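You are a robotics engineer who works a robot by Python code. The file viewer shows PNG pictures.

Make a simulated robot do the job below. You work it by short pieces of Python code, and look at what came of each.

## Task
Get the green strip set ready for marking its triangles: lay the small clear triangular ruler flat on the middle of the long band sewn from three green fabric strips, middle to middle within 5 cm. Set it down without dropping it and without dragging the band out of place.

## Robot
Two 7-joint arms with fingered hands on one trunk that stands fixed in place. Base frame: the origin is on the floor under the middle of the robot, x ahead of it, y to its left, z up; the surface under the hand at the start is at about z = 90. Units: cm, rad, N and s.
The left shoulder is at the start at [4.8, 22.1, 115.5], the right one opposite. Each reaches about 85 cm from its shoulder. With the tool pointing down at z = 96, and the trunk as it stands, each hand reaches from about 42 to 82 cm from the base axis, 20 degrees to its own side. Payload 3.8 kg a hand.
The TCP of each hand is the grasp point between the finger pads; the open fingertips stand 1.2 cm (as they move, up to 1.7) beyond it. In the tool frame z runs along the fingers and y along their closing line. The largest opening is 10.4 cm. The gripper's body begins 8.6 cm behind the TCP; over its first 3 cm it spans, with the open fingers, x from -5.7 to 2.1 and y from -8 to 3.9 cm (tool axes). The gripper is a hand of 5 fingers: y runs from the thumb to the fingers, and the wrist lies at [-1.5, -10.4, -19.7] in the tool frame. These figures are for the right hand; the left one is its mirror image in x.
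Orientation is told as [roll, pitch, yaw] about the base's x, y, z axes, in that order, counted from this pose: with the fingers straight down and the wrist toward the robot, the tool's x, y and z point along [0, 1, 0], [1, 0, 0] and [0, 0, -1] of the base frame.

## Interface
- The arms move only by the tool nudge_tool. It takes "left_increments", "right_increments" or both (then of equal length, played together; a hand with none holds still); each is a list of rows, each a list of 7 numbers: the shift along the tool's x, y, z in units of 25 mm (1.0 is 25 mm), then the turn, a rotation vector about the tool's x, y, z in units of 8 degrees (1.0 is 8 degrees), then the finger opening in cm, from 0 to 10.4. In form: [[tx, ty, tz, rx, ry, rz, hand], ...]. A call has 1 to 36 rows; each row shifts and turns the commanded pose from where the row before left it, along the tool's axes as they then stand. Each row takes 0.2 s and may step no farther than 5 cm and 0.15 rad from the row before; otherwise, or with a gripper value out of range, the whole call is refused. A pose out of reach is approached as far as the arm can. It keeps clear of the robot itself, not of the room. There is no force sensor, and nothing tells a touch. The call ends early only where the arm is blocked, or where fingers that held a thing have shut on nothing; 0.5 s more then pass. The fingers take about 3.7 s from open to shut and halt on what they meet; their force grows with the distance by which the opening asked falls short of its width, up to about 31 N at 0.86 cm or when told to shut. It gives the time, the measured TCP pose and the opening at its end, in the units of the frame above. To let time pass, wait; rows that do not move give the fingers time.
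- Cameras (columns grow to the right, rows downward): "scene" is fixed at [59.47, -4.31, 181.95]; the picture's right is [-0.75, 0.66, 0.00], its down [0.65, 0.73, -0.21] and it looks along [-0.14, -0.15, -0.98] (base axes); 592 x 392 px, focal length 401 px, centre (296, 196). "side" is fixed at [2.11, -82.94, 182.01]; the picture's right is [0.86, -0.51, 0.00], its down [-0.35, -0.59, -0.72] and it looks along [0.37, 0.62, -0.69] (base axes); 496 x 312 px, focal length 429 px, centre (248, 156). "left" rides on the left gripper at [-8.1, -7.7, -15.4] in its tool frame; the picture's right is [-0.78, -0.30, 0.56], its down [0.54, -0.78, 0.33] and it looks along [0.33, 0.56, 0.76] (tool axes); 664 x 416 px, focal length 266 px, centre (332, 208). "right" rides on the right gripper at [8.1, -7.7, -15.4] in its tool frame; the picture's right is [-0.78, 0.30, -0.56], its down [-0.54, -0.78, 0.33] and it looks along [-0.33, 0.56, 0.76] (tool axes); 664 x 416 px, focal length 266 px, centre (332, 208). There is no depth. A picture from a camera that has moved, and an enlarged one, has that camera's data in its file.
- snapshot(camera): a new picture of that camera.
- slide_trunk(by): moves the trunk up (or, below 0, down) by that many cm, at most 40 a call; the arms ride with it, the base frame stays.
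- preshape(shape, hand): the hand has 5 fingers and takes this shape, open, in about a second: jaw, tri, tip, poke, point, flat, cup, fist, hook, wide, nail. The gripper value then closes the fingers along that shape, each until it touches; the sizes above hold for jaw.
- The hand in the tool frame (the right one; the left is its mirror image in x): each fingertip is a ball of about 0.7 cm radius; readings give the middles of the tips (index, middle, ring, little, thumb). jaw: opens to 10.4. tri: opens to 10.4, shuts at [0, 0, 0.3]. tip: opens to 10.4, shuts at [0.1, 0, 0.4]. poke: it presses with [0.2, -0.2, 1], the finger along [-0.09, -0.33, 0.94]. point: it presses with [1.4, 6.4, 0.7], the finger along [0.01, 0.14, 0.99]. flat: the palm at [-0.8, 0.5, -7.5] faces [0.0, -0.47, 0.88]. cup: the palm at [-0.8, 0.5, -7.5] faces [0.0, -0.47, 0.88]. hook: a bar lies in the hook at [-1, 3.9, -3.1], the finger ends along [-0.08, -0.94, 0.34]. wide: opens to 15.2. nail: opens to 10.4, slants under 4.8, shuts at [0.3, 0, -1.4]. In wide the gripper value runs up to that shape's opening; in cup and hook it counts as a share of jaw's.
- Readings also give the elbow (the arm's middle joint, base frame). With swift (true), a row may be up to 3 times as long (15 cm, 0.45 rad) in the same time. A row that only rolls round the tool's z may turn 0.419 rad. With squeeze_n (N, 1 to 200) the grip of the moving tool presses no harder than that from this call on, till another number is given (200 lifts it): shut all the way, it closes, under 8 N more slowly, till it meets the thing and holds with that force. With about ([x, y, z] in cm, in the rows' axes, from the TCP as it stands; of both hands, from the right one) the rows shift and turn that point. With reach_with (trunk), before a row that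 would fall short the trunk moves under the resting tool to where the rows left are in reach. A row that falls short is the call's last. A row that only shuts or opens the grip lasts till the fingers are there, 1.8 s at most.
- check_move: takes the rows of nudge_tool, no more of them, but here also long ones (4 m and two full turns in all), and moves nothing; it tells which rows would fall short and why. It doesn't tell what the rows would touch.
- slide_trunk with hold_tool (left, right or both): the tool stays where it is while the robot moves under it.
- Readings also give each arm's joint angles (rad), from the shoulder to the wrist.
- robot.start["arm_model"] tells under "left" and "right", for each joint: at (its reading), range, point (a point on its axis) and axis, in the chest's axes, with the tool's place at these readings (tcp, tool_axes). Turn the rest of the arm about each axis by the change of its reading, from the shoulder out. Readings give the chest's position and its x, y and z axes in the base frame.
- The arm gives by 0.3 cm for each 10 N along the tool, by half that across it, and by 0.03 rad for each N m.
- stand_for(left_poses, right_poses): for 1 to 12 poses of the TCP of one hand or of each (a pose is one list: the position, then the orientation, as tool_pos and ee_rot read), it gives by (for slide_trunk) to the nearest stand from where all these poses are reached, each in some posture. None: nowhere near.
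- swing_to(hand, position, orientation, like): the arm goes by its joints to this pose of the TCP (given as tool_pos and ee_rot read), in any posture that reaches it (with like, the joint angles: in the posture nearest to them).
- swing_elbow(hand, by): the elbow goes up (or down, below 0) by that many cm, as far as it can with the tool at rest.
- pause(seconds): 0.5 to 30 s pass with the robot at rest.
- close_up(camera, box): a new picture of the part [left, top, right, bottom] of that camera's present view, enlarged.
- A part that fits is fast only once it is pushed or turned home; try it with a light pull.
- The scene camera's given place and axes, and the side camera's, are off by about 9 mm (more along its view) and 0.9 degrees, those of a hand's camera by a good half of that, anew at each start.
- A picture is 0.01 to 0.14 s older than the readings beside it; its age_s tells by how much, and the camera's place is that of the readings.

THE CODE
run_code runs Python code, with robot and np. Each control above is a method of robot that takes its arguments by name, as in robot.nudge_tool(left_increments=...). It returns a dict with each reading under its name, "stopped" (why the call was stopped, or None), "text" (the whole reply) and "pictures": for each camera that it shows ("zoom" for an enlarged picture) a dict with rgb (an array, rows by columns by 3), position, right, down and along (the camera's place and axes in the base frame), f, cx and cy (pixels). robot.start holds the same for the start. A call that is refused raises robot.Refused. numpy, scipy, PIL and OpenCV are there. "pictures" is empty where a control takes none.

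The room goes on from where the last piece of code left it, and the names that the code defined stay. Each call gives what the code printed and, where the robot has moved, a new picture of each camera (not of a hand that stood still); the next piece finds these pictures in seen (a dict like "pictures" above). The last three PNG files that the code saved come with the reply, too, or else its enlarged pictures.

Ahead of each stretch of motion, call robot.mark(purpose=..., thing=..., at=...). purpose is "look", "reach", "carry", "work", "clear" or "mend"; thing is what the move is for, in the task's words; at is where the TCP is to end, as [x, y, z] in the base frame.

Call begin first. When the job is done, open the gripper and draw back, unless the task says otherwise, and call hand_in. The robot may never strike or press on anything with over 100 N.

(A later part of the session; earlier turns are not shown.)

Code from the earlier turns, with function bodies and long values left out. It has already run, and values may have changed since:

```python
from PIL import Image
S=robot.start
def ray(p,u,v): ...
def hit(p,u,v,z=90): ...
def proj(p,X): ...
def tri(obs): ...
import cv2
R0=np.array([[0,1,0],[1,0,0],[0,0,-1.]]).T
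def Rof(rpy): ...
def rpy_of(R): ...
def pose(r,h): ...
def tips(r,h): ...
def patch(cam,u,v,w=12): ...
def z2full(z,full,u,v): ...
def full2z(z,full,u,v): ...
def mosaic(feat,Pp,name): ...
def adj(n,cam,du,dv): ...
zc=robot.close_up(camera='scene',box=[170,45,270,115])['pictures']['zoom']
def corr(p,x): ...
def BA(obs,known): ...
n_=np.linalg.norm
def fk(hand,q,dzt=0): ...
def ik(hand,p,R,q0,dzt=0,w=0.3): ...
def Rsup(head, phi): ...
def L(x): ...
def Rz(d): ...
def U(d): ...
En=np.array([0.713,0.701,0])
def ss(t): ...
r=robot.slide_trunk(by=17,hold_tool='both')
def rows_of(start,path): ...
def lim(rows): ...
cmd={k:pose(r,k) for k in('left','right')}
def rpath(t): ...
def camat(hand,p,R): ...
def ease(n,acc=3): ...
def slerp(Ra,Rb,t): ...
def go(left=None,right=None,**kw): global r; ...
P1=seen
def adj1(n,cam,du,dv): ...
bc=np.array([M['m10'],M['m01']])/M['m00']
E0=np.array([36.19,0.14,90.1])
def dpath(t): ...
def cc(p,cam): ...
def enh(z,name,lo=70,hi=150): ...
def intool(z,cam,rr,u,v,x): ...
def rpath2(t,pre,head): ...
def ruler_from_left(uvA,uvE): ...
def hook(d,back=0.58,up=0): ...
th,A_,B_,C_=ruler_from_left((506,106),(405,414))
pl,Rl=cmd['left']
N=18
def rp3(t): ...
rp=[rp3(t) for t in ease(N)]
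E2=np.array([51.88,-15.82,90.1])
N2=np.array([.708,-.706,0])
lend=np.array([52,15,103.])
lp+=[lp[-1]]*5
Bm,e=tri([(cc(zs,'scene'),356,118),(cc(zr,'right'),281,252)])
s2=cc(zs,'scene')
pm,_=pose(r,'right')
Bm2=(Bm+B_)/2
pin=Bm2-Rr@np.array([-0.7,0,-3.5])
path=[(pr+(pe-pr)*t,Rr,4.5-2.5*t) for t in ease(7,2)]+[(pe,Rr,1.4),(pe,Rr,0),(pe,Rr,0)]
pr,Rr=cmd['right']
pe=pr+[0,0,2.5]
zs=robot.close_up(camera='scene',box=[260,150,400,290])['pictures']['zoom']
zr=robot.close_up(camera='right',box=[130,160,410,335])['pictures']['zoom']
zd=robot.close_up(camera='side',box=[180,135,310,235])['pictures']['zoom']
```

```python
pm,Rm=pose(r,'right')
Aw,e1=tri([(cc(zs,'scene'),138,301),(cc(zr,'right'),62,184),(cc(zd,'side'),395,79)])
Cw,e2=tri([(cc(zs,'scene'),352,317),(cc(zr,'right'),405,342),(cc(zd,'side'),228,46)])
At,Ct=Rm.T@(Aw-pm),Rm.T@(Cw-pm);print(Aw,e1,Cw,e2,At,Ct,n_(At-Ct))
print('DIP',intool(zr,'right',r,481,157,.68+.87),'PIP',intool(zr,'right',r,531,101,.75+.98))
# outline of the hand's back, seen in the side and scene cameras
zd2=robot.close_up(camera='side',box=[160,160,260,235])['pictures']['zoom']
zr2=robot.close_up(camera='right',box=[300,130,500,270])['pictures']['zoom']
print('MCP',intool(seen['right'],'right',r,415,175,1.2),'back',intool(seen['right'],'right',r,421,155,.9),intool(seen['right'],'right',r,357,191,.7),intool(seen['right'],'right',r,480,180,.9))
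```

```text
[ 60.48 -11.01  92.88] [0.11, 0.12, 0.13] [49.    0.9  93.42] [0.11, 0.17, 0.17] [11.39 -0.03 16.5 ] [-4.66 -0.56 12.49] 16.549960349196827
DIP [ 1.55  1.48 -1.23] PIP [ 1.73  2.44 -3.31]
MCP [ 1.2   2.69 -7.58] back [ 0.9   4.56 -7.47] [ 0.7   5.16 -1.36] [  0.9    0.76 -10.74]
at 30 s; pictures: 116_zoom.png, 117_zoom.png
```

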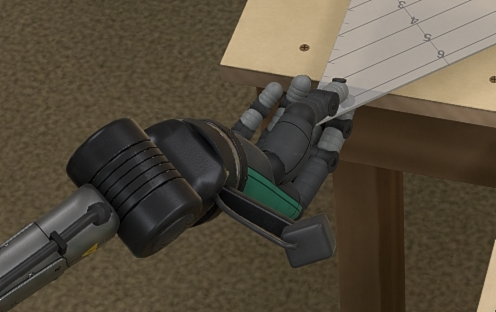

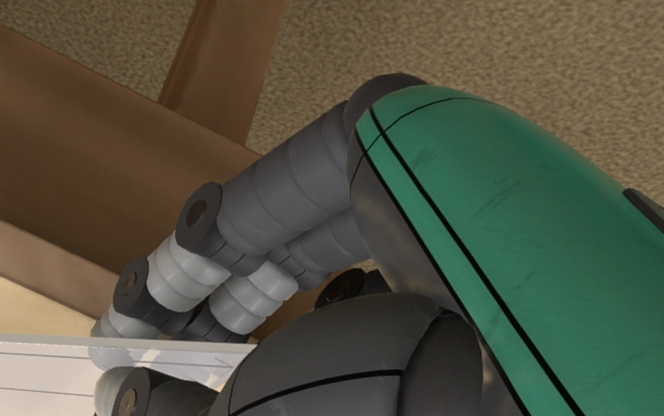

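```python
# middle finger joints from the first scene picture
def intool2(z,cam,rr,hand,u,v,x):
    p,R=pose(rr,hand);o,d=ray(cc(z,cam),u,v);o=R.T@(o-p);d=R.T@d
    return o+d*(x-o[0])/d[0]
print('idx',intool2(zc,'scene',S,'right',256,283,1.7),intool2(zc,'scene',S,'right',246,330,1.5),'mid',intool2(zc,'scene',S,'right',165,275,-.15),intool2(zc,'scene',S,'right',178,318,-.2))
def ruler_frame(At,Ct,Pt):
    e2=(At-Ct)/n_(At-Ct);v=Ct-Pt;e1=v-(v@e2)*e2;e1/=n_(e1);return np.array([e2,e1,np.cross(e2,e1)]).T
At=np.array([11.39,-.1,16.5]);Ct=np.array([-4.62,-.6,12.5]);Pt=np.array([0,0,.3])
Ft=ruler_frame(At,Ct,Pt);print(Ft,'B in tool',Ct-16.47*Ft[:,1])
BD=44.8
Gt=np.array([45.14,-43.24,0])+2.1*U(BD)+0.7*U(BD-90)
Cg=Gt+7.77*U(BD+90);ZB=90.5
def laypose(psi,up):
    e2=U(BD-45);e1=U(BD+45)*np.cos(np.radians(psi))-np.array([0,0,np.sin(np.radians(psi))])
    Fw=np.array([e2,e1,np.cross(e2,e1)]).T;R=Fw@Ft.T
    c=Cg+[0,0,ZB+up]+0.3*Fw[:,2]
    return c-R@Ct,R
pe,Re=laypose(20,1.2);print(Gt,pe,np.degrees(rpy_of(Re)))
pr,Rr=cmd['right']
cp=[]
for t in ease(22,4):
    s=ss(t*.9+.1*t*t) if False else t**1.35
    p=pr+(pe-pr)*s;p[2]=pr[2]+(pe[2]-pr[2])*t+5.5*np.sin(np.pi*t**.7)
    cp.append((p,slerp(Rr,Re,s),0))
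HP=np.array([[0,4.4,-3.3],[-4,4.4,-4],[0,4.2,-8],[-4,4,-9],At+[0,.3,0],Ct+[0,.3,0]])
for p,R,g in cp[::2]:
    W=p+HP@R.T;print(p,W[:,2]-90.5,round(((W[:4]-E2)@N2).max(),1))
print(lim(rows_of(cmd['right'],cp)))
print(robot.check_move(right_increments=rows_of(cmd['right'],cp+[laypose(17,0)+(0,),(pe+[-.5,-4,-2.5],Rsup(76,50),4),(pe+[-3,-8,8],Rsup(76,55),4)]))['text'])
```

```text
idx [ 1.7   4.38 -4.19] [ 1.5   5.29 -1.76] mid [-0.15  6.34 -4.61] [-0.2   6.65 -1.88]
[[ 0.97 -0.24  0.04]
 [ 0.03 -0.04 -1.  ]
 [ 0.24  0.97 -0.03]] B in tool [-0.65  0.1  -3.47]
[ 47.12 -42.26   0.  ] [ 43.08 -49.1   96.53] [ 18.22  67.49 -85.66]
[40.5 -9.5 93.6] [-1.3  -1.3  -1.1  -0.9   2.89  3.38] -13.4
[ 40.57 -10.54  95.68] [0.81 0.78 1.05 1.23 4.92 5.33] -12.5
[ 40.74 -13.16  97.82] [3.02 2.95 3.36 3.5  6.91 7.14] -10.3
[ 40.97 -16.63  99.13] [4.44 4.3  4.91 4.99 7.97 8.  ] -7.4
[ 41.22 -20.6   99.73] [5.17 4.97 5.8  5.83 8.24 8.07] -4.0
[ 41.51 -24.97  99.79] [5.38 5.14 6.2  6.2  7.86 7.54] -0.2
[ 41.82 -29.7   99.44] [5.22 4.94 6.24 6.21 6.97 6.56] 4.3
[ 42.14 -34.73  98.8 ] [4.79 4.49 6.04 6.01 5.68 5.26] 8.9
[ 42.49 -40.04  97.99] [4.2  3.92 5.7  5.68 4.11 3.76] 13.9
[ 42.83 -45.28  97.14] [3.59 3.33 5.32 5.34 2.44 2.26] 18.7
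[ 43.03 -48.46  96.63] [3.23 3.   5.1  5.16 1.41 1.38] 21.6
(np.float64(2.7896750833329627), np.float64(0.06166221882492666))
every row is in reach
right fingertips at the last pose, as now bent (base frame): [[40.8, -57.6, 103.8], [39.0, -57.2, 103.8], [37.5, -56.5, 104.5], [35.9, -57.1, 105.3], [40.3, -56.7, 104.6]]
at 30 s; pictures: scene, side
```

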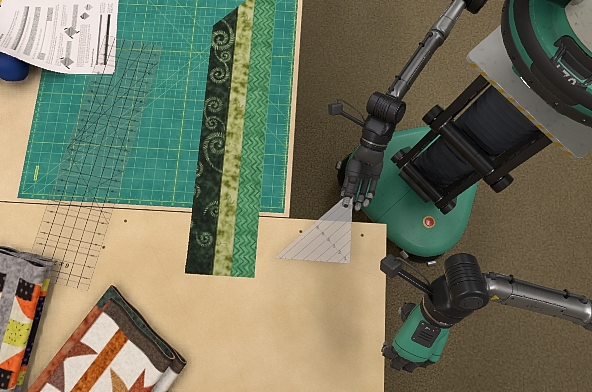

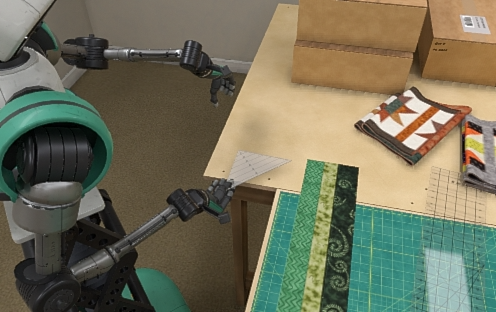

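```python
y1=robot.close_up(camera='side',box=[180,60,263,112])['pictures']['zoom']
y2=robot.close_up(camera='side',box=[175,172,258,224])['pictures']['zoom']
y3=robot.close_up(camera='right',box=[310,185,420,254])['pictures']['zoom']
for n,z in(('y1',y1),('y2',y2),('y3',y3)):
    g=(np.clip(z['rgb']/200.,0,1)**.6*255).astype(np.uint8)
    Image.fromarray(g).resize((g.shape[1]*2,g.shape[0]*2),Image.BICUBIC).save(n+'.png')
```

```text
at 30 s; pictures: y1.png, y2.png, y3.png
```

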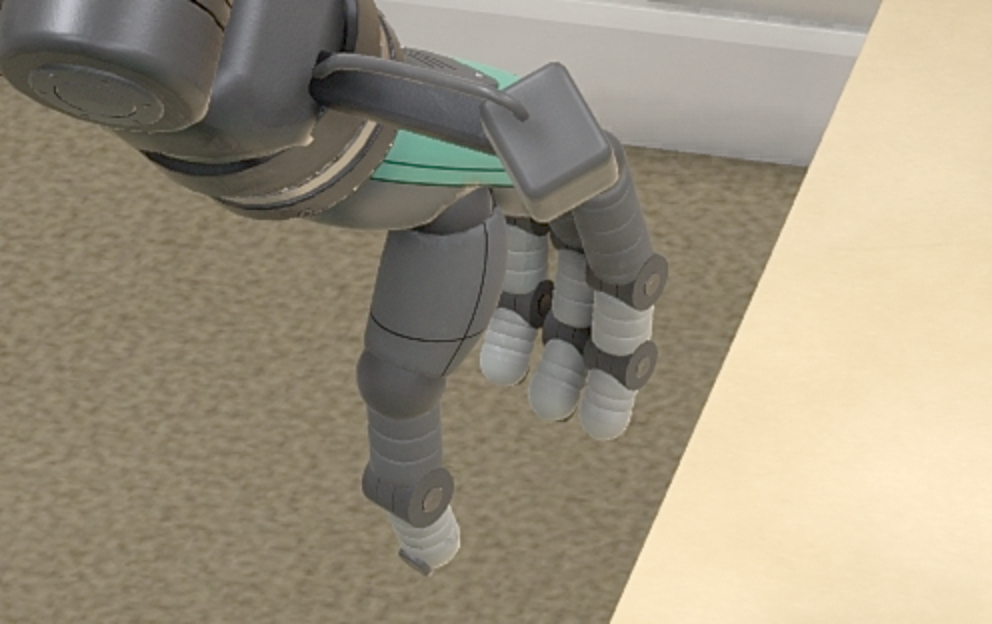

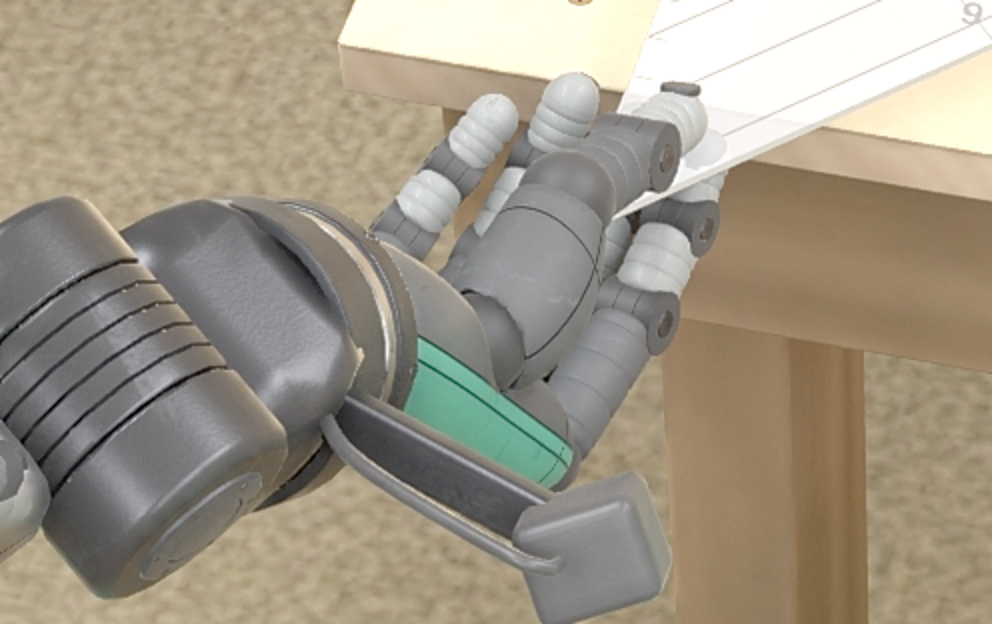

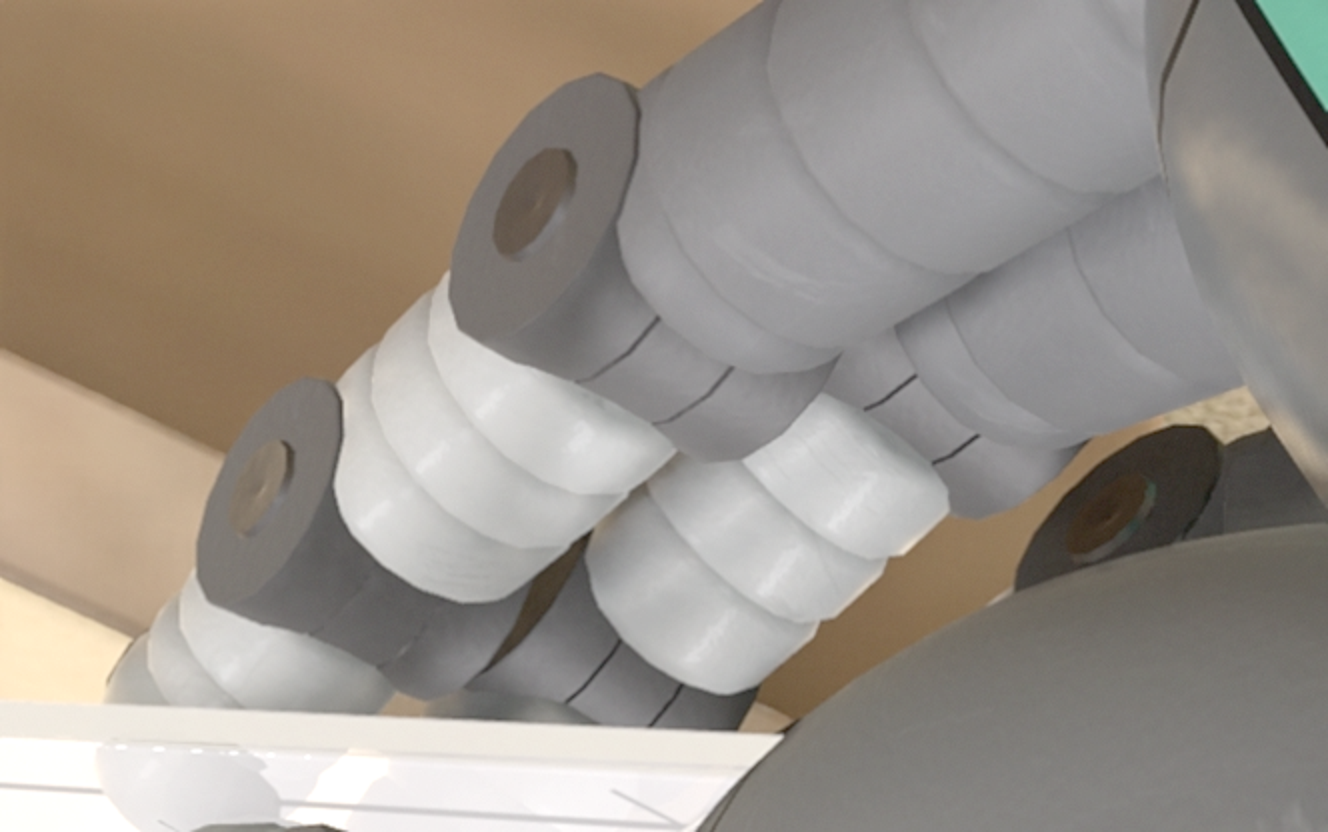

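```python
print('shut PIP d',intool(y3,'right',r,925/2,420/2,-1.2)-intool(y3,'right',r,660/2,372/2,.75))
print('shut DIP d',intool(y3,'right',r,630/2,690/2,-1.2)-intool(y3,'right',r,365/2,622/2,.7))
print('shut idx PIP',intool(y3,'right',r,530/2,202/2,1.72),'ring PIP',intool(y3,'right',r,1107/2,517/2,-2.05))
for nm,uv,x in(('idx tip',(605,412),-.6),('mid tip',(554,395),1.1),('ring tip',(506,360),2.7),('idx DIP',(642,368),-1.5),('idx PIP',(652,283),-1.7),('mid DIP',(572,338),1.15),('ring DIP',(545,303),1.95)):
    print(nm,intool2(y1,'side',r,'left',uv[0]/2,uv[1]/2,x))
pe,Re=laypose(24,1.2)
cp=[]
for t in ease(22,4):
    s=t**1.35
    p=pr+(pe-pr)*s;p[2]=pr[2]+(pe[2]-pr[2])*t+5.0*np.sin(np.pi*t**.7)
    cp.append((p,slerp(Rr,Re,s),0))
robot.mark(purpose='carry',thing='small clear triangular ruler',at=L(laypose(22,0)[0]))
r9=go(None,cp,squeeze_n=18)
zs=robot.close_up(camera='scene',box=[165,50,325,190])['pictures']['zoom']
zr=robot.close_up(camera='right',box=[130,160,410,335])['pictures']['zoom']
zd=robot.close_up(camera='side',box=[250,212,380,312])['pictures']['zoom']
```

```text
shut PIP d [-1.95  1.05  0.29]
shut DIP d [-1.9   0.68  0.14]
shut idx PIP [ 1.72  2.52 -3.26] ring PIP [-2.05  2.71 -3.73]
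idx tip [-0.6   3.4   0.27]
mid tip [1.1  3.43 0.39]
ring tip [ 2.7   3.5  -0.09]
idx DIP [-1.5   3.91 -1.17]
idx PIP [-1.7   4.24 -3.72]
mid DIP [ 1.15  4.42 -0.84]
ring DIP [ 1.95  4.38 -1.68]
right max step (np.float64(2.7496667120215665), np.float64(0.0638767565751563))
stopped None clock 34.6 chest [-2.66, -0.03, 133.23]
right pos [ 43.02 -48.76  97.31] err [-0.06 -0.03 -0.07] rot err deg [ 0.04 -0.03 -0.16] gap 0.0
  tips [[0.68, 0.65, 0.37], [-1.16, 0.54, 0.33], [-2.8, 0.06, 0.02], [-4.2, 0.37, -1.19], [0.09, -0.66, 0.25]] 
  z [96.66 96.53 96.87 96.92 97.81] q [0.183, 0.949, 0.089, 1.138, 1.396, -1.52, 1.335] elbow [7.09, -46.05, 117.16]
at 35 s; pictures: scene, right, side, 124_zoom.png, 125_zoom.png, 126_zoom.png
```

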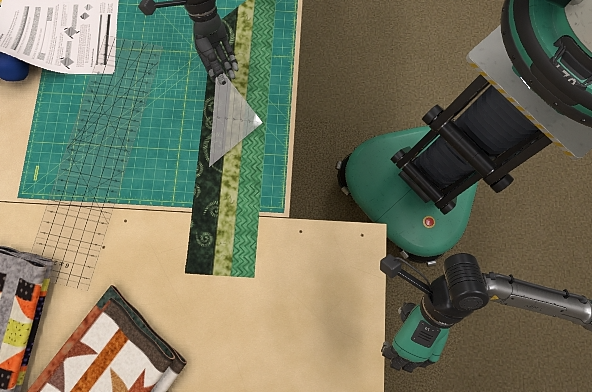

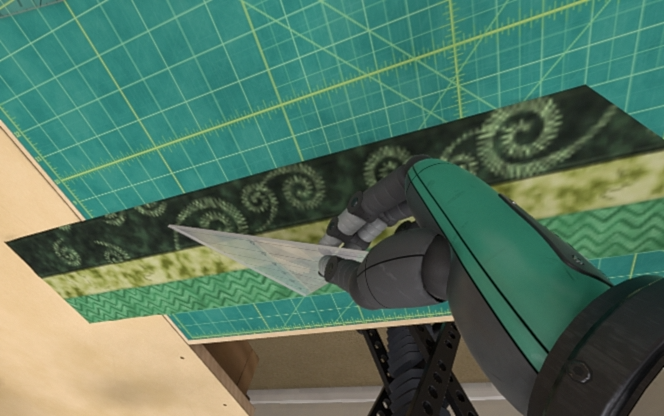

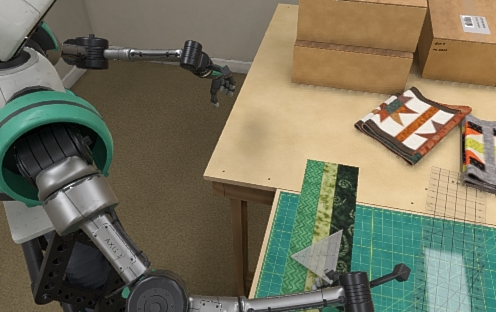

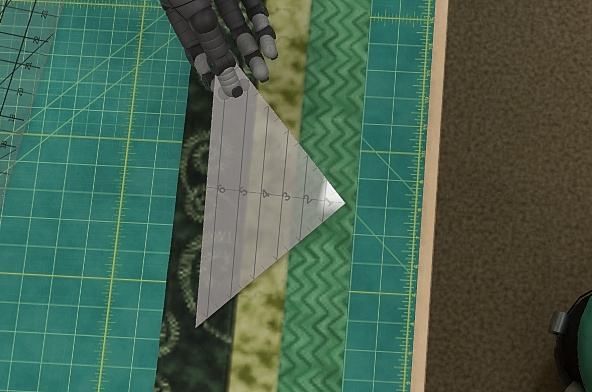

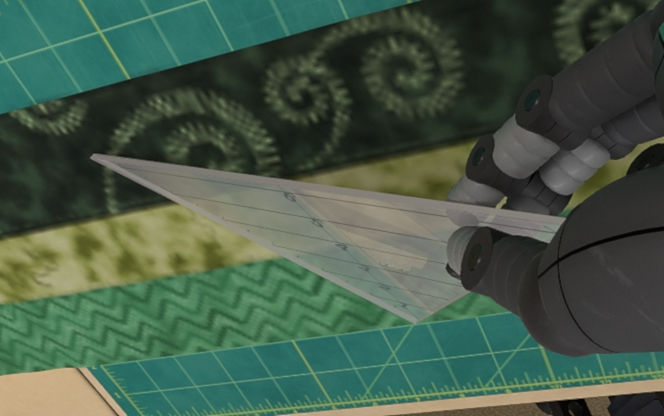

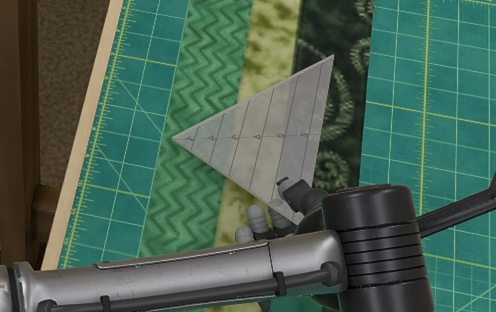

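```python
pm,Rm=pose(r,'right')
Aw,e1=tri([(cc(zs,'scene'),196,328),(cc(zr,'right'),91,158),(cc(zd,'side'),334,53)])
Cw,e2=tri([(cc(zs,'scene'),346,204),(cc(zr,'right'),416,324),(cc(zd,'side'),172,137)])
print(Aw,e1,Cw,e2,Rm.T@(Aw-pm),Rm.T@(Cw-pm),n_(Aw-Cw))
# band height by plane sweep between the hand camera and the scene camera
def ortho(p,c,z,w=5,res=.05):
    g=np.arange(-w,w,res);X,Y=np.meshgrid(g,g)
    W=c+X[...,None]*U(BD)+Y[...,None]*U(BD+90)*.5;W[...,2]=z
    d=W-p['position'];zz=d@p['along']
    u=(p['cx']+p['f']*(d@p['right'])/zz-.5).astype(np.float32);v=(p['cy']+p['f']*(d@p['down'])/zz-.5).astype(np.float32)
    im=cv2.remap(p['rgb'].astype(np.float32).mean(2),u,v,cv2.INTER_LINEAR)
    return cv2.GaussianBlur(im,(0,0),2)-cv2.GaussianBlur(im,(0,0),25)
def sweep(p1,p2,c):
    best=[]
    for z in np.arange(89.5,91.6,.05):
        i1,i2=ortho(p1,c,z),ortho(p2,c,z);best.append((np.corrcoef(i1.ravel(),i2.ravel())[0,1],z))
    return np.round(max(best),2)
cen=np.array([45.14,-43.24,90.4])
for al in (-18,0,6):
    c_=cen+al*U(BD)+5*U(BD-90)
    print(al,sweep(cc(seen['right'],'right'),cc(P1['right'],'right'),c_),sweep(cc(seen['right'],'right'),cc(P1['scene'],'scene'),c_))
for al in (-10,0,10):
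    c_=cen+al*U(BD)+13*U(BD-90)
    print('mat',al,sweep(cc(seen['right'],'right'),cc(P1['right'],'right'),c_),sweep(cc(seen['right'],'right'),cc(P1['scene'],'scene'),c_))
rc=cc(seen['right'],'right');print(hit(rc,586,85,90.45),hit(rc,5,242,90.25),hit(rc,90,323,90.25))
```

```text
[ 58.06 -37.2   90.49] [0.07, 0.17, 0.2] [ 41.58 -36.94  91.01] [0.07, 0.09, 0.09] [11.22  1.39 16.69] [-4.73  0.34 12.6 ] 16.492884840720983
-18 [ 0.82 90.4 ] [ 0.82 90.4 ]
0 [ 0.97 90.25] [ 0.96 90.3 ]
6 [ 0.78 90.25] [ 0.77 90.25]
mat -10 [ 0.79 90.35] [ 0.72 90.4 ]
mat 0 [ 0.88 90.3 ] [ 0.8  90.25]
mat 10 [ 0.83 90.2 ] [ 0.81 90.15]
[ 33.9  -65.16  90.45] [ 76.95 -22.82  90.25] [ 66.29 -12.11  90.25]
at 35 s; pictures: none, as the robot has not moved
```

```python
ZB=90.4
e2w=(Aw-Cw);e2w[2]=0;e2w/=n_(e2w);e1w=np.array([-e2w[1],e2w[0],0])
Cp=Cw-0.1*e1w;Cp[2]=ZB
HD=np.degrees(np.arctan2(Rm[1,2],Rm[0,2]));print('heading',HD,'phi',np.degrees(np.arcsin(-Rm[2,2])),'x slope',Rm[2,0],e1w)
HD=np.degrees(np.arctan2(Rm[1,0],Rm[0,0]))+90;print(HD)
def fing(g):
    s=np.clip((g+.3)/5.8,0,1.2)
    f=lambda a_,b_:np.array(a_)+(np.array(b_)-np.array(a_))*s
    return dict(i=f([[.65,.62,.37],[.68,1.5,-1.25],[.75,2.5,-3.3],[.9,2.7,-7.8]],[[.62,3.45,.38],[.65,3.9,-1.2],[.72,4.2,-3.6],[.9,2.7,-7.8]]),
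     m=f([[-1.15,.62,.36],[-1.2,2.1,-1.0],[-1.2,3.55,-3.0],[-1.2,2.8,-8]],[[-1.1,3.5,.4],[-1.15,4.45,-1.15],[-1.2,5.3,-3.7],[-1.2,2.8,-8]]),
     r=f([[-2.8,.5,0],[-2.9,1.6,-1.4],[-3,2.9,-3.7],[-3.1,2.6,-8.2]],[[-2.7,3.6,0],[-2.8,4.4,-1.6],[-2.9,4.8,-4.1],[-3.1,2.6,-8.2]]),
     t=f([[0,-.66,.25],[0,-2.2,-1.7],[0,-3.6,-4.6],[0,-5,-9]],[[0,-3.6,.32],[0,-4.65,-2],[0,-5,-5],[0,-5,-9]]))
RAD=np.array([.71,.8,.92,1.1])
def balls(p,R,g):
    out={}
    for k,J in fing(g).items():
        tt=np.linspace(0,3,31);out[k]=(p+np.array([np.interp(tt,range(4),J[:,i]) for i in range(3)]).T@R.T,np.interp(tt,range(4),RAD),tt)
    return out
TRI=np.array([[0,0],[16.47,0],[0,16.47]],np.float32)
def pdist(X,psi):
    u=-e1w*np.cos(psi)+np.array([0,0,np.sin(psi)]);n=e1w*np.sin(psi)+np.array([0,0,np.cos(psi)])
    D=X-Cp;w=D@n
    o=np.array([max(0,-cv2.pointPolygonTest(TRI,(float(d@e2w),float(d@u)),True)) for d in D])
    return np.hypot(o,np.maximum(0,abs(w-.15)-.15))
def rest(p,R,g,start):
    b_=balls(p,R,g)
    for psi in np.arange(start+3,-.1,-.2):
        ds={k:pdist(b_[k][0],np.radians(psi))-b_[k][1] for k in 'imr'}
        k=min(ds,key=lambda k:ds[k].min())
        if ds[k].min()<0: break
    return round(psi,1),k,round(b_[k][2][ds[k].argmin()],1),[round(ds[k].min(),2) for k in 'imr'],'thumb',round((pdist(b_['t'][0],np.radians(psi))-b_['t'][1]).min(),2),'band',round(min((b_[k][0][:,2]-b_[k][1]).min() for k in 'imr')-ZB,2)
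def mid(g): f_=fing(g);return (f_['i'][0]+f_['m'][0])/2
m0=pm+Rm@mid(-.3);print('now: lateral',(m0-Cp)@e2w,'d',-(m0-Cp)@e1w,'h',m0[2]-ZB)
def st(lat,d,hh,phi,g):
    R=Rsup(HD,phi);R=slerp(Rsup(HD,phi)@Rsup(HD,25.5).T@Rm,R,np.clip((phi-22)/12,0,1))
    m=Cp+lat*e2w-d*e1w+[0,0,hh];return m-R@mid(g),R,g
K=np.array([[1.4,12.3,3.45,24,-.3],[1.3,13.0,2.8,30,1.3],[1.1,13.8,2.1,38,2.4],[.8,14.7,1.5,47,3.5],[.5,15.5,1.1,55,4.5],[.25,16.3,1.0,59,5],[.1,16.8,1.0,60,5],[-.2,18,1.0,60,5]])
psi=18
for k in K:
    o=rest(*st(*k),psi);psi=o[0];print(k,o)
```

```text
heading 74.09813946476612 phi 25.133241260012028 x slope 0.13464744234667403 [0.02 1.   0.  ]
77.75318297265493
now: lateral 1.4934605197507844 d 11.599221881189301 h 6.166256393901037
[ 1.4  12.3   3.45 24.   -0.3 ] (np.float64(19.0), 'i', np.float64(0.0), [np.float64(-0.0), np.float64(0.07), np.float64(0.65)], 'thumb', np.float64(-0.46), 'band', np.float64(1.12))
[ 1.3 13.   2.8 30.   1.3] (np.float64(15.2), 'm', np.float64(0.0), [np.float64(-0.0), np.float64(-0.0), np.float64(0.65)], 'thumb', np.float64(1.09), 'band', np.float64(1.34))
[ 1.1 13.8  2.1 38.   2.4] (np.float64(11.6), 'i', np.float64(0.4), [np.float64(-0.04), np.float64(-0.02), np.float64(0.77)], 'thumb', np.float64(1.86), 'band', np.float64(1.21))
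[ 0.8 14.7  1.5 47.   3.5] (np.float64(8.8), 'i', np.float64(0.3), [np.float64(-0.02), np.float64(0.03), np.float64(1.06)], 'thumb', np.float64(2.25), 'band', np.float64(0.78))
[ 0.5 15.5  1.1 55.   4.5] (np.float64(6.8), 'm', np.float64(0.6), [np.float64(0.08), np.float64(-0.01), np.float64(1.32)], 'thumb', np.float64(2.34), 'band', np.float64(0.37))
[ 0.25 16.3   1.   59.    5.  ] (np.float64(4.8), 'm', np.float64(0.1), [np.float64(0.16), np.float64(-0.01), np.float64(1.52)], 'thumb', np.float64(2.52), 'band', np.float64(0.27))
[ 0.1 16.8  1.  60.   5. ] (np.float64(-0.0), 'm', np.float64(0.0), [np.float64(0.53), np.float64(0.32), np.float64(1.86)], 'thumb', np.float64(3.34), 'band', np.float64(0.27))
[-0.2 18.   1.  60.   5. ] (np.float64(-0.0), 'm', np.float64(0.0), [np.float64(1.23), np.float64(1.15), np.float64(2.43)], 'thumb', np.float64(3.34), 'band', np.float64(0.27))
at 35 s; pictures: none, as the robot has not moved
```

```python
pr,Rr=cmd['right']
p1,R1,_=st(1.4,12.25,3.6,24.5,-.3)
path=[]
for t in (.12,.35,.6,.83,1):
    path.append((pr+(p1-pr)*t-e1w*.06*np.sin(np.pi*t),slerp(Rr,R1,t),0))
for k in ([1.4,12.45,3.3,25.5,.4],[1.37,12.7,3.0,27.5,1.0]):
    p,R,_=st(*k);path.append((p,R,1.3))
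for s in np.linspace(1,4,10):
    k=[np.interp(s,range(len(K)),K[:,i]) for i in range(5)];k[4]+=.3*(4-s)/3
    path.append(st(*k))
ck=robot.check_move(right_increments=rows_of(cmd['right'],path))['text'];print(ck)
assert ck.startswith('every')
robot.mark(purpose='carry',thing='small clear triangular ruler',at=L(st(*K[6])[0]))
r10=go(None,path)
zs=robot.close_up(camera='scene',box=[165,50,325,190])['pictures']['zoom']
zr=robot.close_up(camera='right',box=[130,170,460,376])['pictures']['zoom']
zd=robot.close_up(camera='side',box=[250,212,380,312])['pictures']['zoom']
```

```text
every row is in reach
right fingertips at the last pose, as now bent (base frame): [[43.3, -50.9, 92.8], [41.5, -50.4, 92.9], [39.9, -49.9, 93.5], [38.3, -50.5, 94.3], [42.9, -49.8, 93.6]]
right max step (np.float64(0.6836533391287316), np.float64(0.055767899087153926))
stopped None clock 38.4 chest [-2.8, 0.04, 133.22]
right pos [ 42.77 -50.44  93.48] err [ 0.23 -0.01 -0.05] rot err deg [-0.07 -0.08  0.02] gap 4.38
  tips [[0.61, 2.97, 0.35], [-1.1, 3.0, 0.26], [-2.87, 2.96, -0.03], [-4.35, 3.25, -1.2], [-0.01, -3.04, 0.29]] 
  z [91.49 91.55 91.8  92.59 94.98] q [0.283, 1.025, -0.223, 1.314, 1.005, -1.525, 1.679] elbow [8.24, -46.79, 118.58]
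at 39 s; pictures: scene, right, side, 130_zoom.png, 131_zoom.png, 132_zoom.png
```

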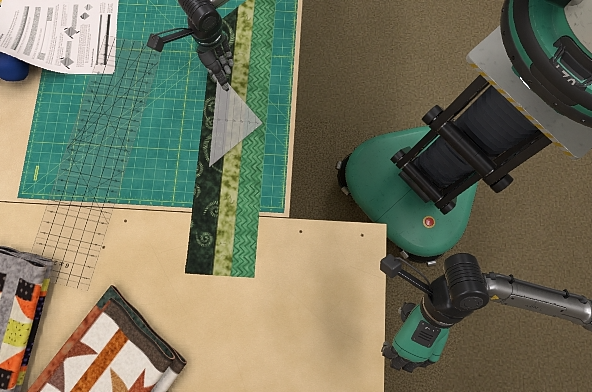

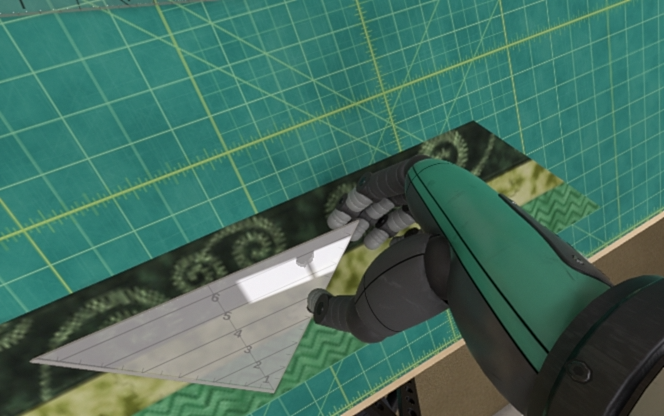

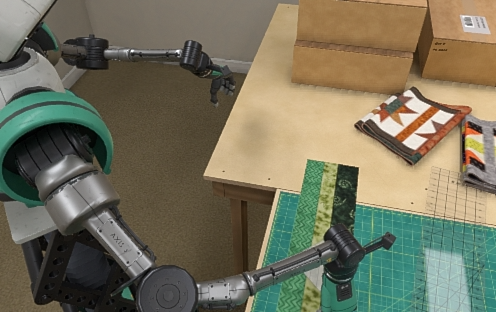

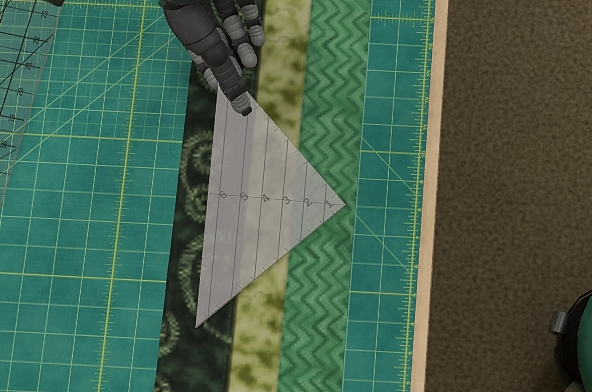

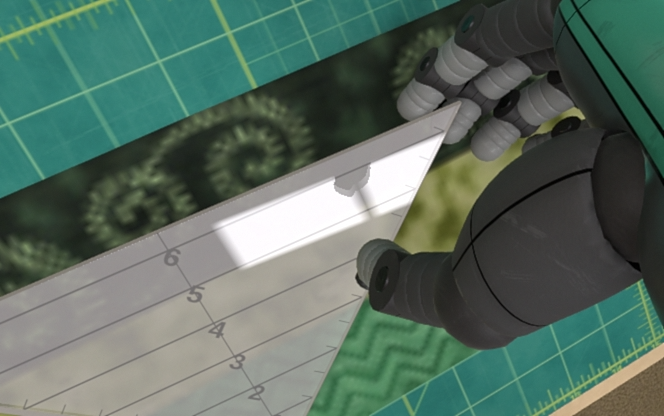

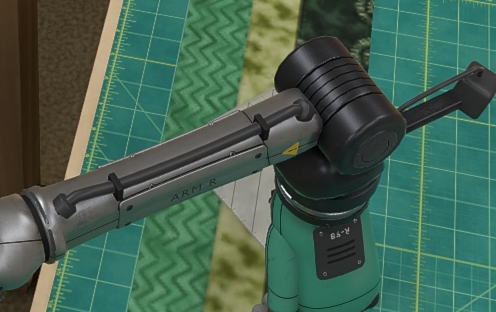

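```python
o,d=ray(cc(zr,'right'),461,101)
ts=np.linspace(10,30,2001);X=o+ts[:,None]*d;D=X-Cp;rad=np.hypot(D@e1w,D[:,2]);lat=D@e2w
i=np.argmin((rad-16.47)**2+lat**2);print('tip',X[i],rad[i],lat[i])
print([(round((t-Cp)@e2w,2),round(-(t-Cp)@e1w,2),round(t[2]-ZB,2)) for t in tips(r,'right')])
K2=np.array([[.5,15.5,1.1,55,4.5],[.2,16.1,.98,61,4.5],[0,16.7,.93,65,4.5],[-.1,17.3,.93,66,4.5],[-.3,18.6,1.15,66,4.5]])
path=[st(*[np.interp(s,range(5),K2[:,i]) for i in range(5)]) for s in np.linspace(0,4,17)[1:]]
robot.mark(purpose='carry',thing='small clear triangular ruler',at=L(path[-1][0]))
r11=go(None,path)
zs=robot.close_up(camera='scene',box=[165,50,325,190])['pictures']['zoom']
zr=robot.close_up(camera='right',box=[130,170,460,376])['pictures']['zoom']
```

```text
tip [ 41.32 -53.39  92.43] 16.471605412212487 -0.0009199985003113674
[(np.float64(1.57), np.float64(15.69), np.float64(1.09)), (np.float64(-0.12), np.float64(15.43), np.float64(1.15)), (np.float64(-1.89), np.float64(15.21), np.float64(1.4)), (np.float64(-3.52), np.float64(15.81), np.float64(2.19)), (np.float64(1.92), np.float64(10.77), np.float64(4.58))]
right max step (np.float64(0.33339166156340005), np.float64(0.026179938779914983))
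stopped None clock 42.4 chest [-2.81, 0.02, 133.22]
right pos [ 41.81 -53.16  93.25] err [0.05 0.02 0.13] rot err deg [0.07 0.04 0.11] gap 4.38
  tips [[0.61, 2.97, 0.35], [-1.1, 3.0, 0.26], [-2.87, 2.96, -0.03], [-4.35, 3.25, -1.2], [-0.01, -3.04, 0.29]] 
  z [91.72 91.79 92.07 93.02 94.22] q [0.295, 1.051, -0.291, 1.346, 0.855, -1.531, 1.742] elbow [8.26, -47.24, 119.18]
at 42 s; pictures: scene, right, side, 135_zoom.png, 136_zoom.png
```

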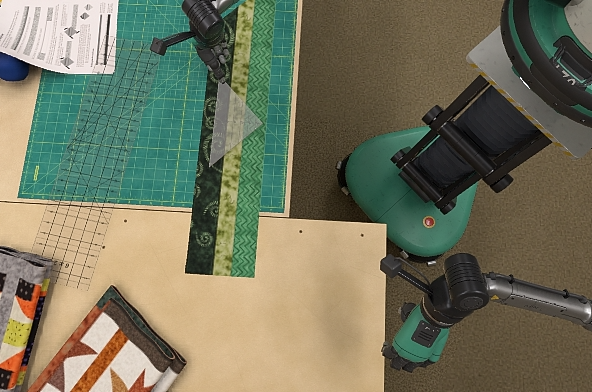

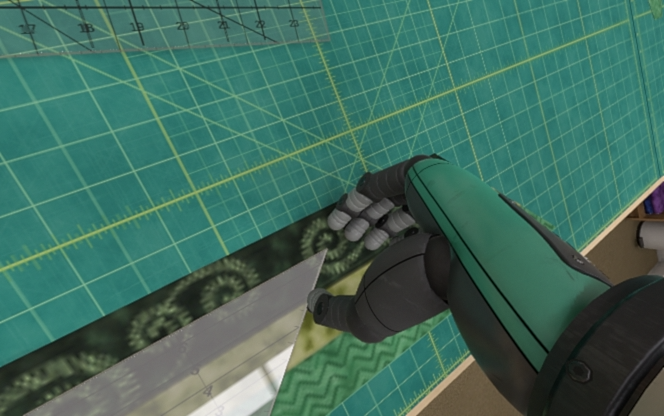

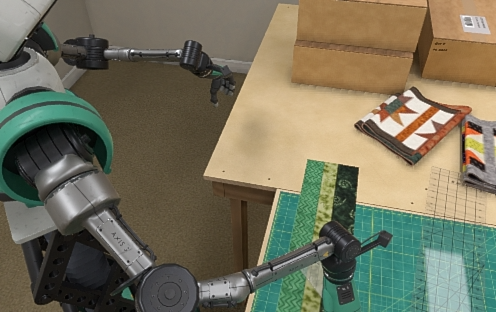

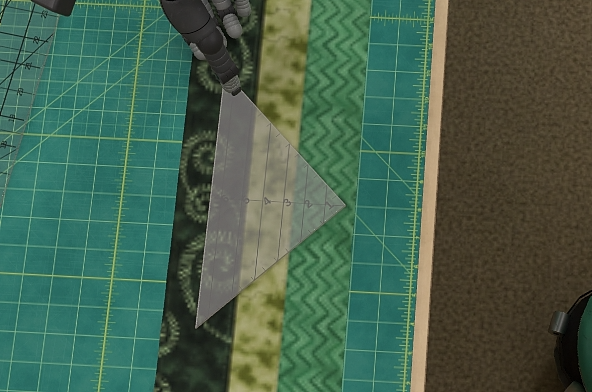

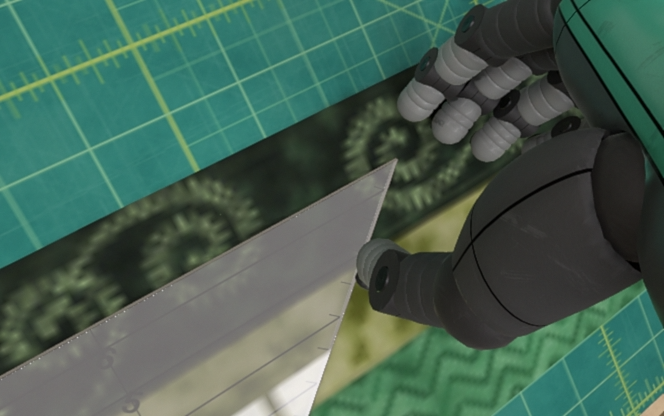

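```python
print('tip if flat',hit(cc(zr,'right'),396,158,90.65))
pr,Rr=cmd['right'];pe=pr+[-6,-4,14]
path=[]
for t in ease(10,3):
    p=pr+(pe-pr)*t**1.3;p[2]=pr[2]+(pe[2]-pr[2])*t
    path.append((p,Rr,4.5+5.5*t))
assert robot.check_move(right_increments=rows_of(cmd['right'],path))['text'].startswith('every')
robot.mark(purpose='clear',thing='small clear triangular ruler',at=L(pe))
r12=go(None,path)
zs=robot.close_up(camera='scene',box=[165,50,325,190])['pictures']['zoom']
zd=robot.close_up(camera='side',box=[250,212,380,312])['pictures']['zoom']
now=robot.snapshot(camera='scene')['pictures']['scene']
df=np.clip(abs(now['rgb'].astype(int)-P1['scene']['rgb'].astype(int))*3,0,255).astype(np.uint8)
Image.fromarray(df).save('diff.png');Image.fromarray(zs['rgb']).save('fin.png');Image.fromarray(zd['rgb']).save('fin2.png')
```

```text
tip if flat [ 41.51 -53.52  90.65]
right max step (np.float64(2.1997178594214852), np.float64(0.0))
stopped None clock 44.7 chest [-2.63, -0.03, 133.31]
right pos [ 35.95 -57.02 106.94] err [ 0.19  0.16 -0.18] rot err deg [0.07 0.04 0.11] gap 9.64
  tips [[0.77, 5.68, 0.25], [-1.09, 5.74, 0.47], [-2.71, 5.8, -0.08], [-4.19, 5.21, -1.66], [0.0, -5.77, 0.2]] 
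  z [104.39 104.17 104.65 106.34 109.11] q [-0.269, 1.328, 0.377, 1.607, 1.117, -1.7, 1.707] elbow [2.1, -50.65, 126.61]
at 45 s; pictures: scene, right, side, diff.png, fin.png, fin2.png
```

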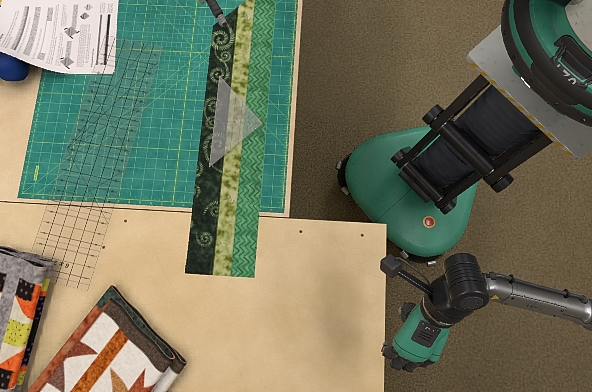

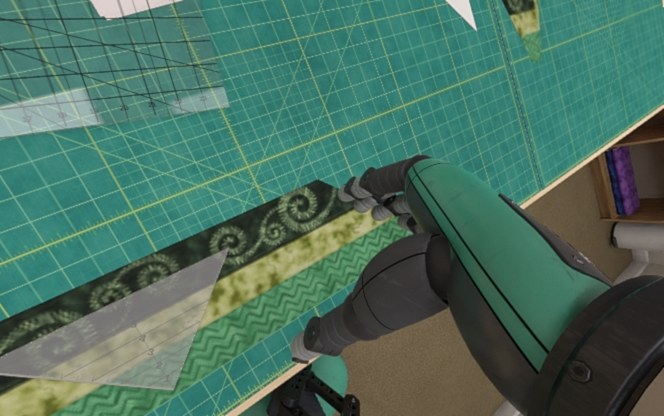

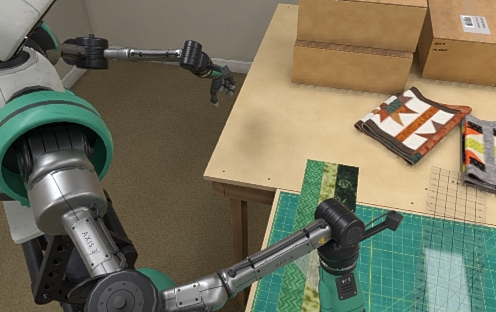

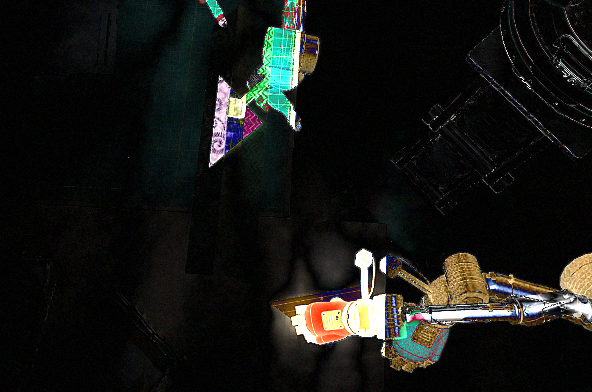

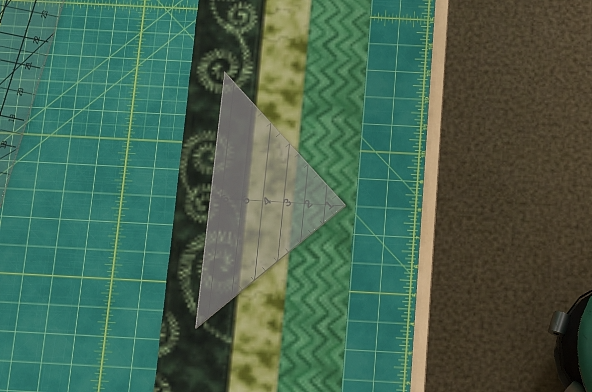

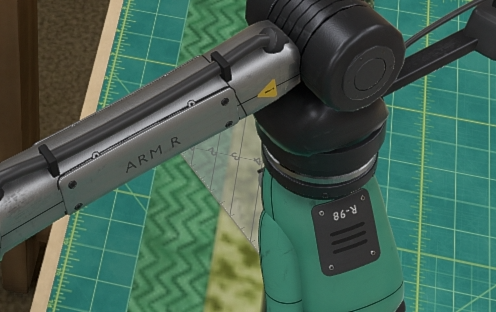

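```python
s2=cc(zs,'scene');T=np.array([hit(s2,*uv,90.65) for uv in((196,329),(224,71),(346,205))])
G=T.mean(0)[:2];Bx=((T[0]+T[1])/4+T[2]/2)[:2]
print(T,[n_(T[i]-T[i-1]) for i in range(3)])
for m in(G,Bx): print(m,n_(m-bc),n_(m-[45.14,-43.24]))
rc=cc(seen['right'],'right');print(tri([(s2,224,71),(rc,228,247)]),tri([(s2,346,205),(rc,175,390)]))
```

```text
[[ 58.05 -37.09  90.65]
 [ 41.36 -53.59  90.65]
 [ 41.49 -37.02  90.65]] [np.float64(16.555272896090496), np.float64(23.47022922526491), np.float64(16.577526608458236)]
[ 46.97 -42.57] 2.194662818607324 1.9452454114106381
[ 45.6  -41.18] 2.0104763533346843 2.1102225059497917
(array([ 41.47, -53.59,  90.68]), [0.11, 0.11]) (array([ 41.42, -37.11,  90.39]), [0.02, 0.02])
at 45 s; pictures: none, as the robot has not moved
```

Request:
hand_in()

```text
Handed in.
```

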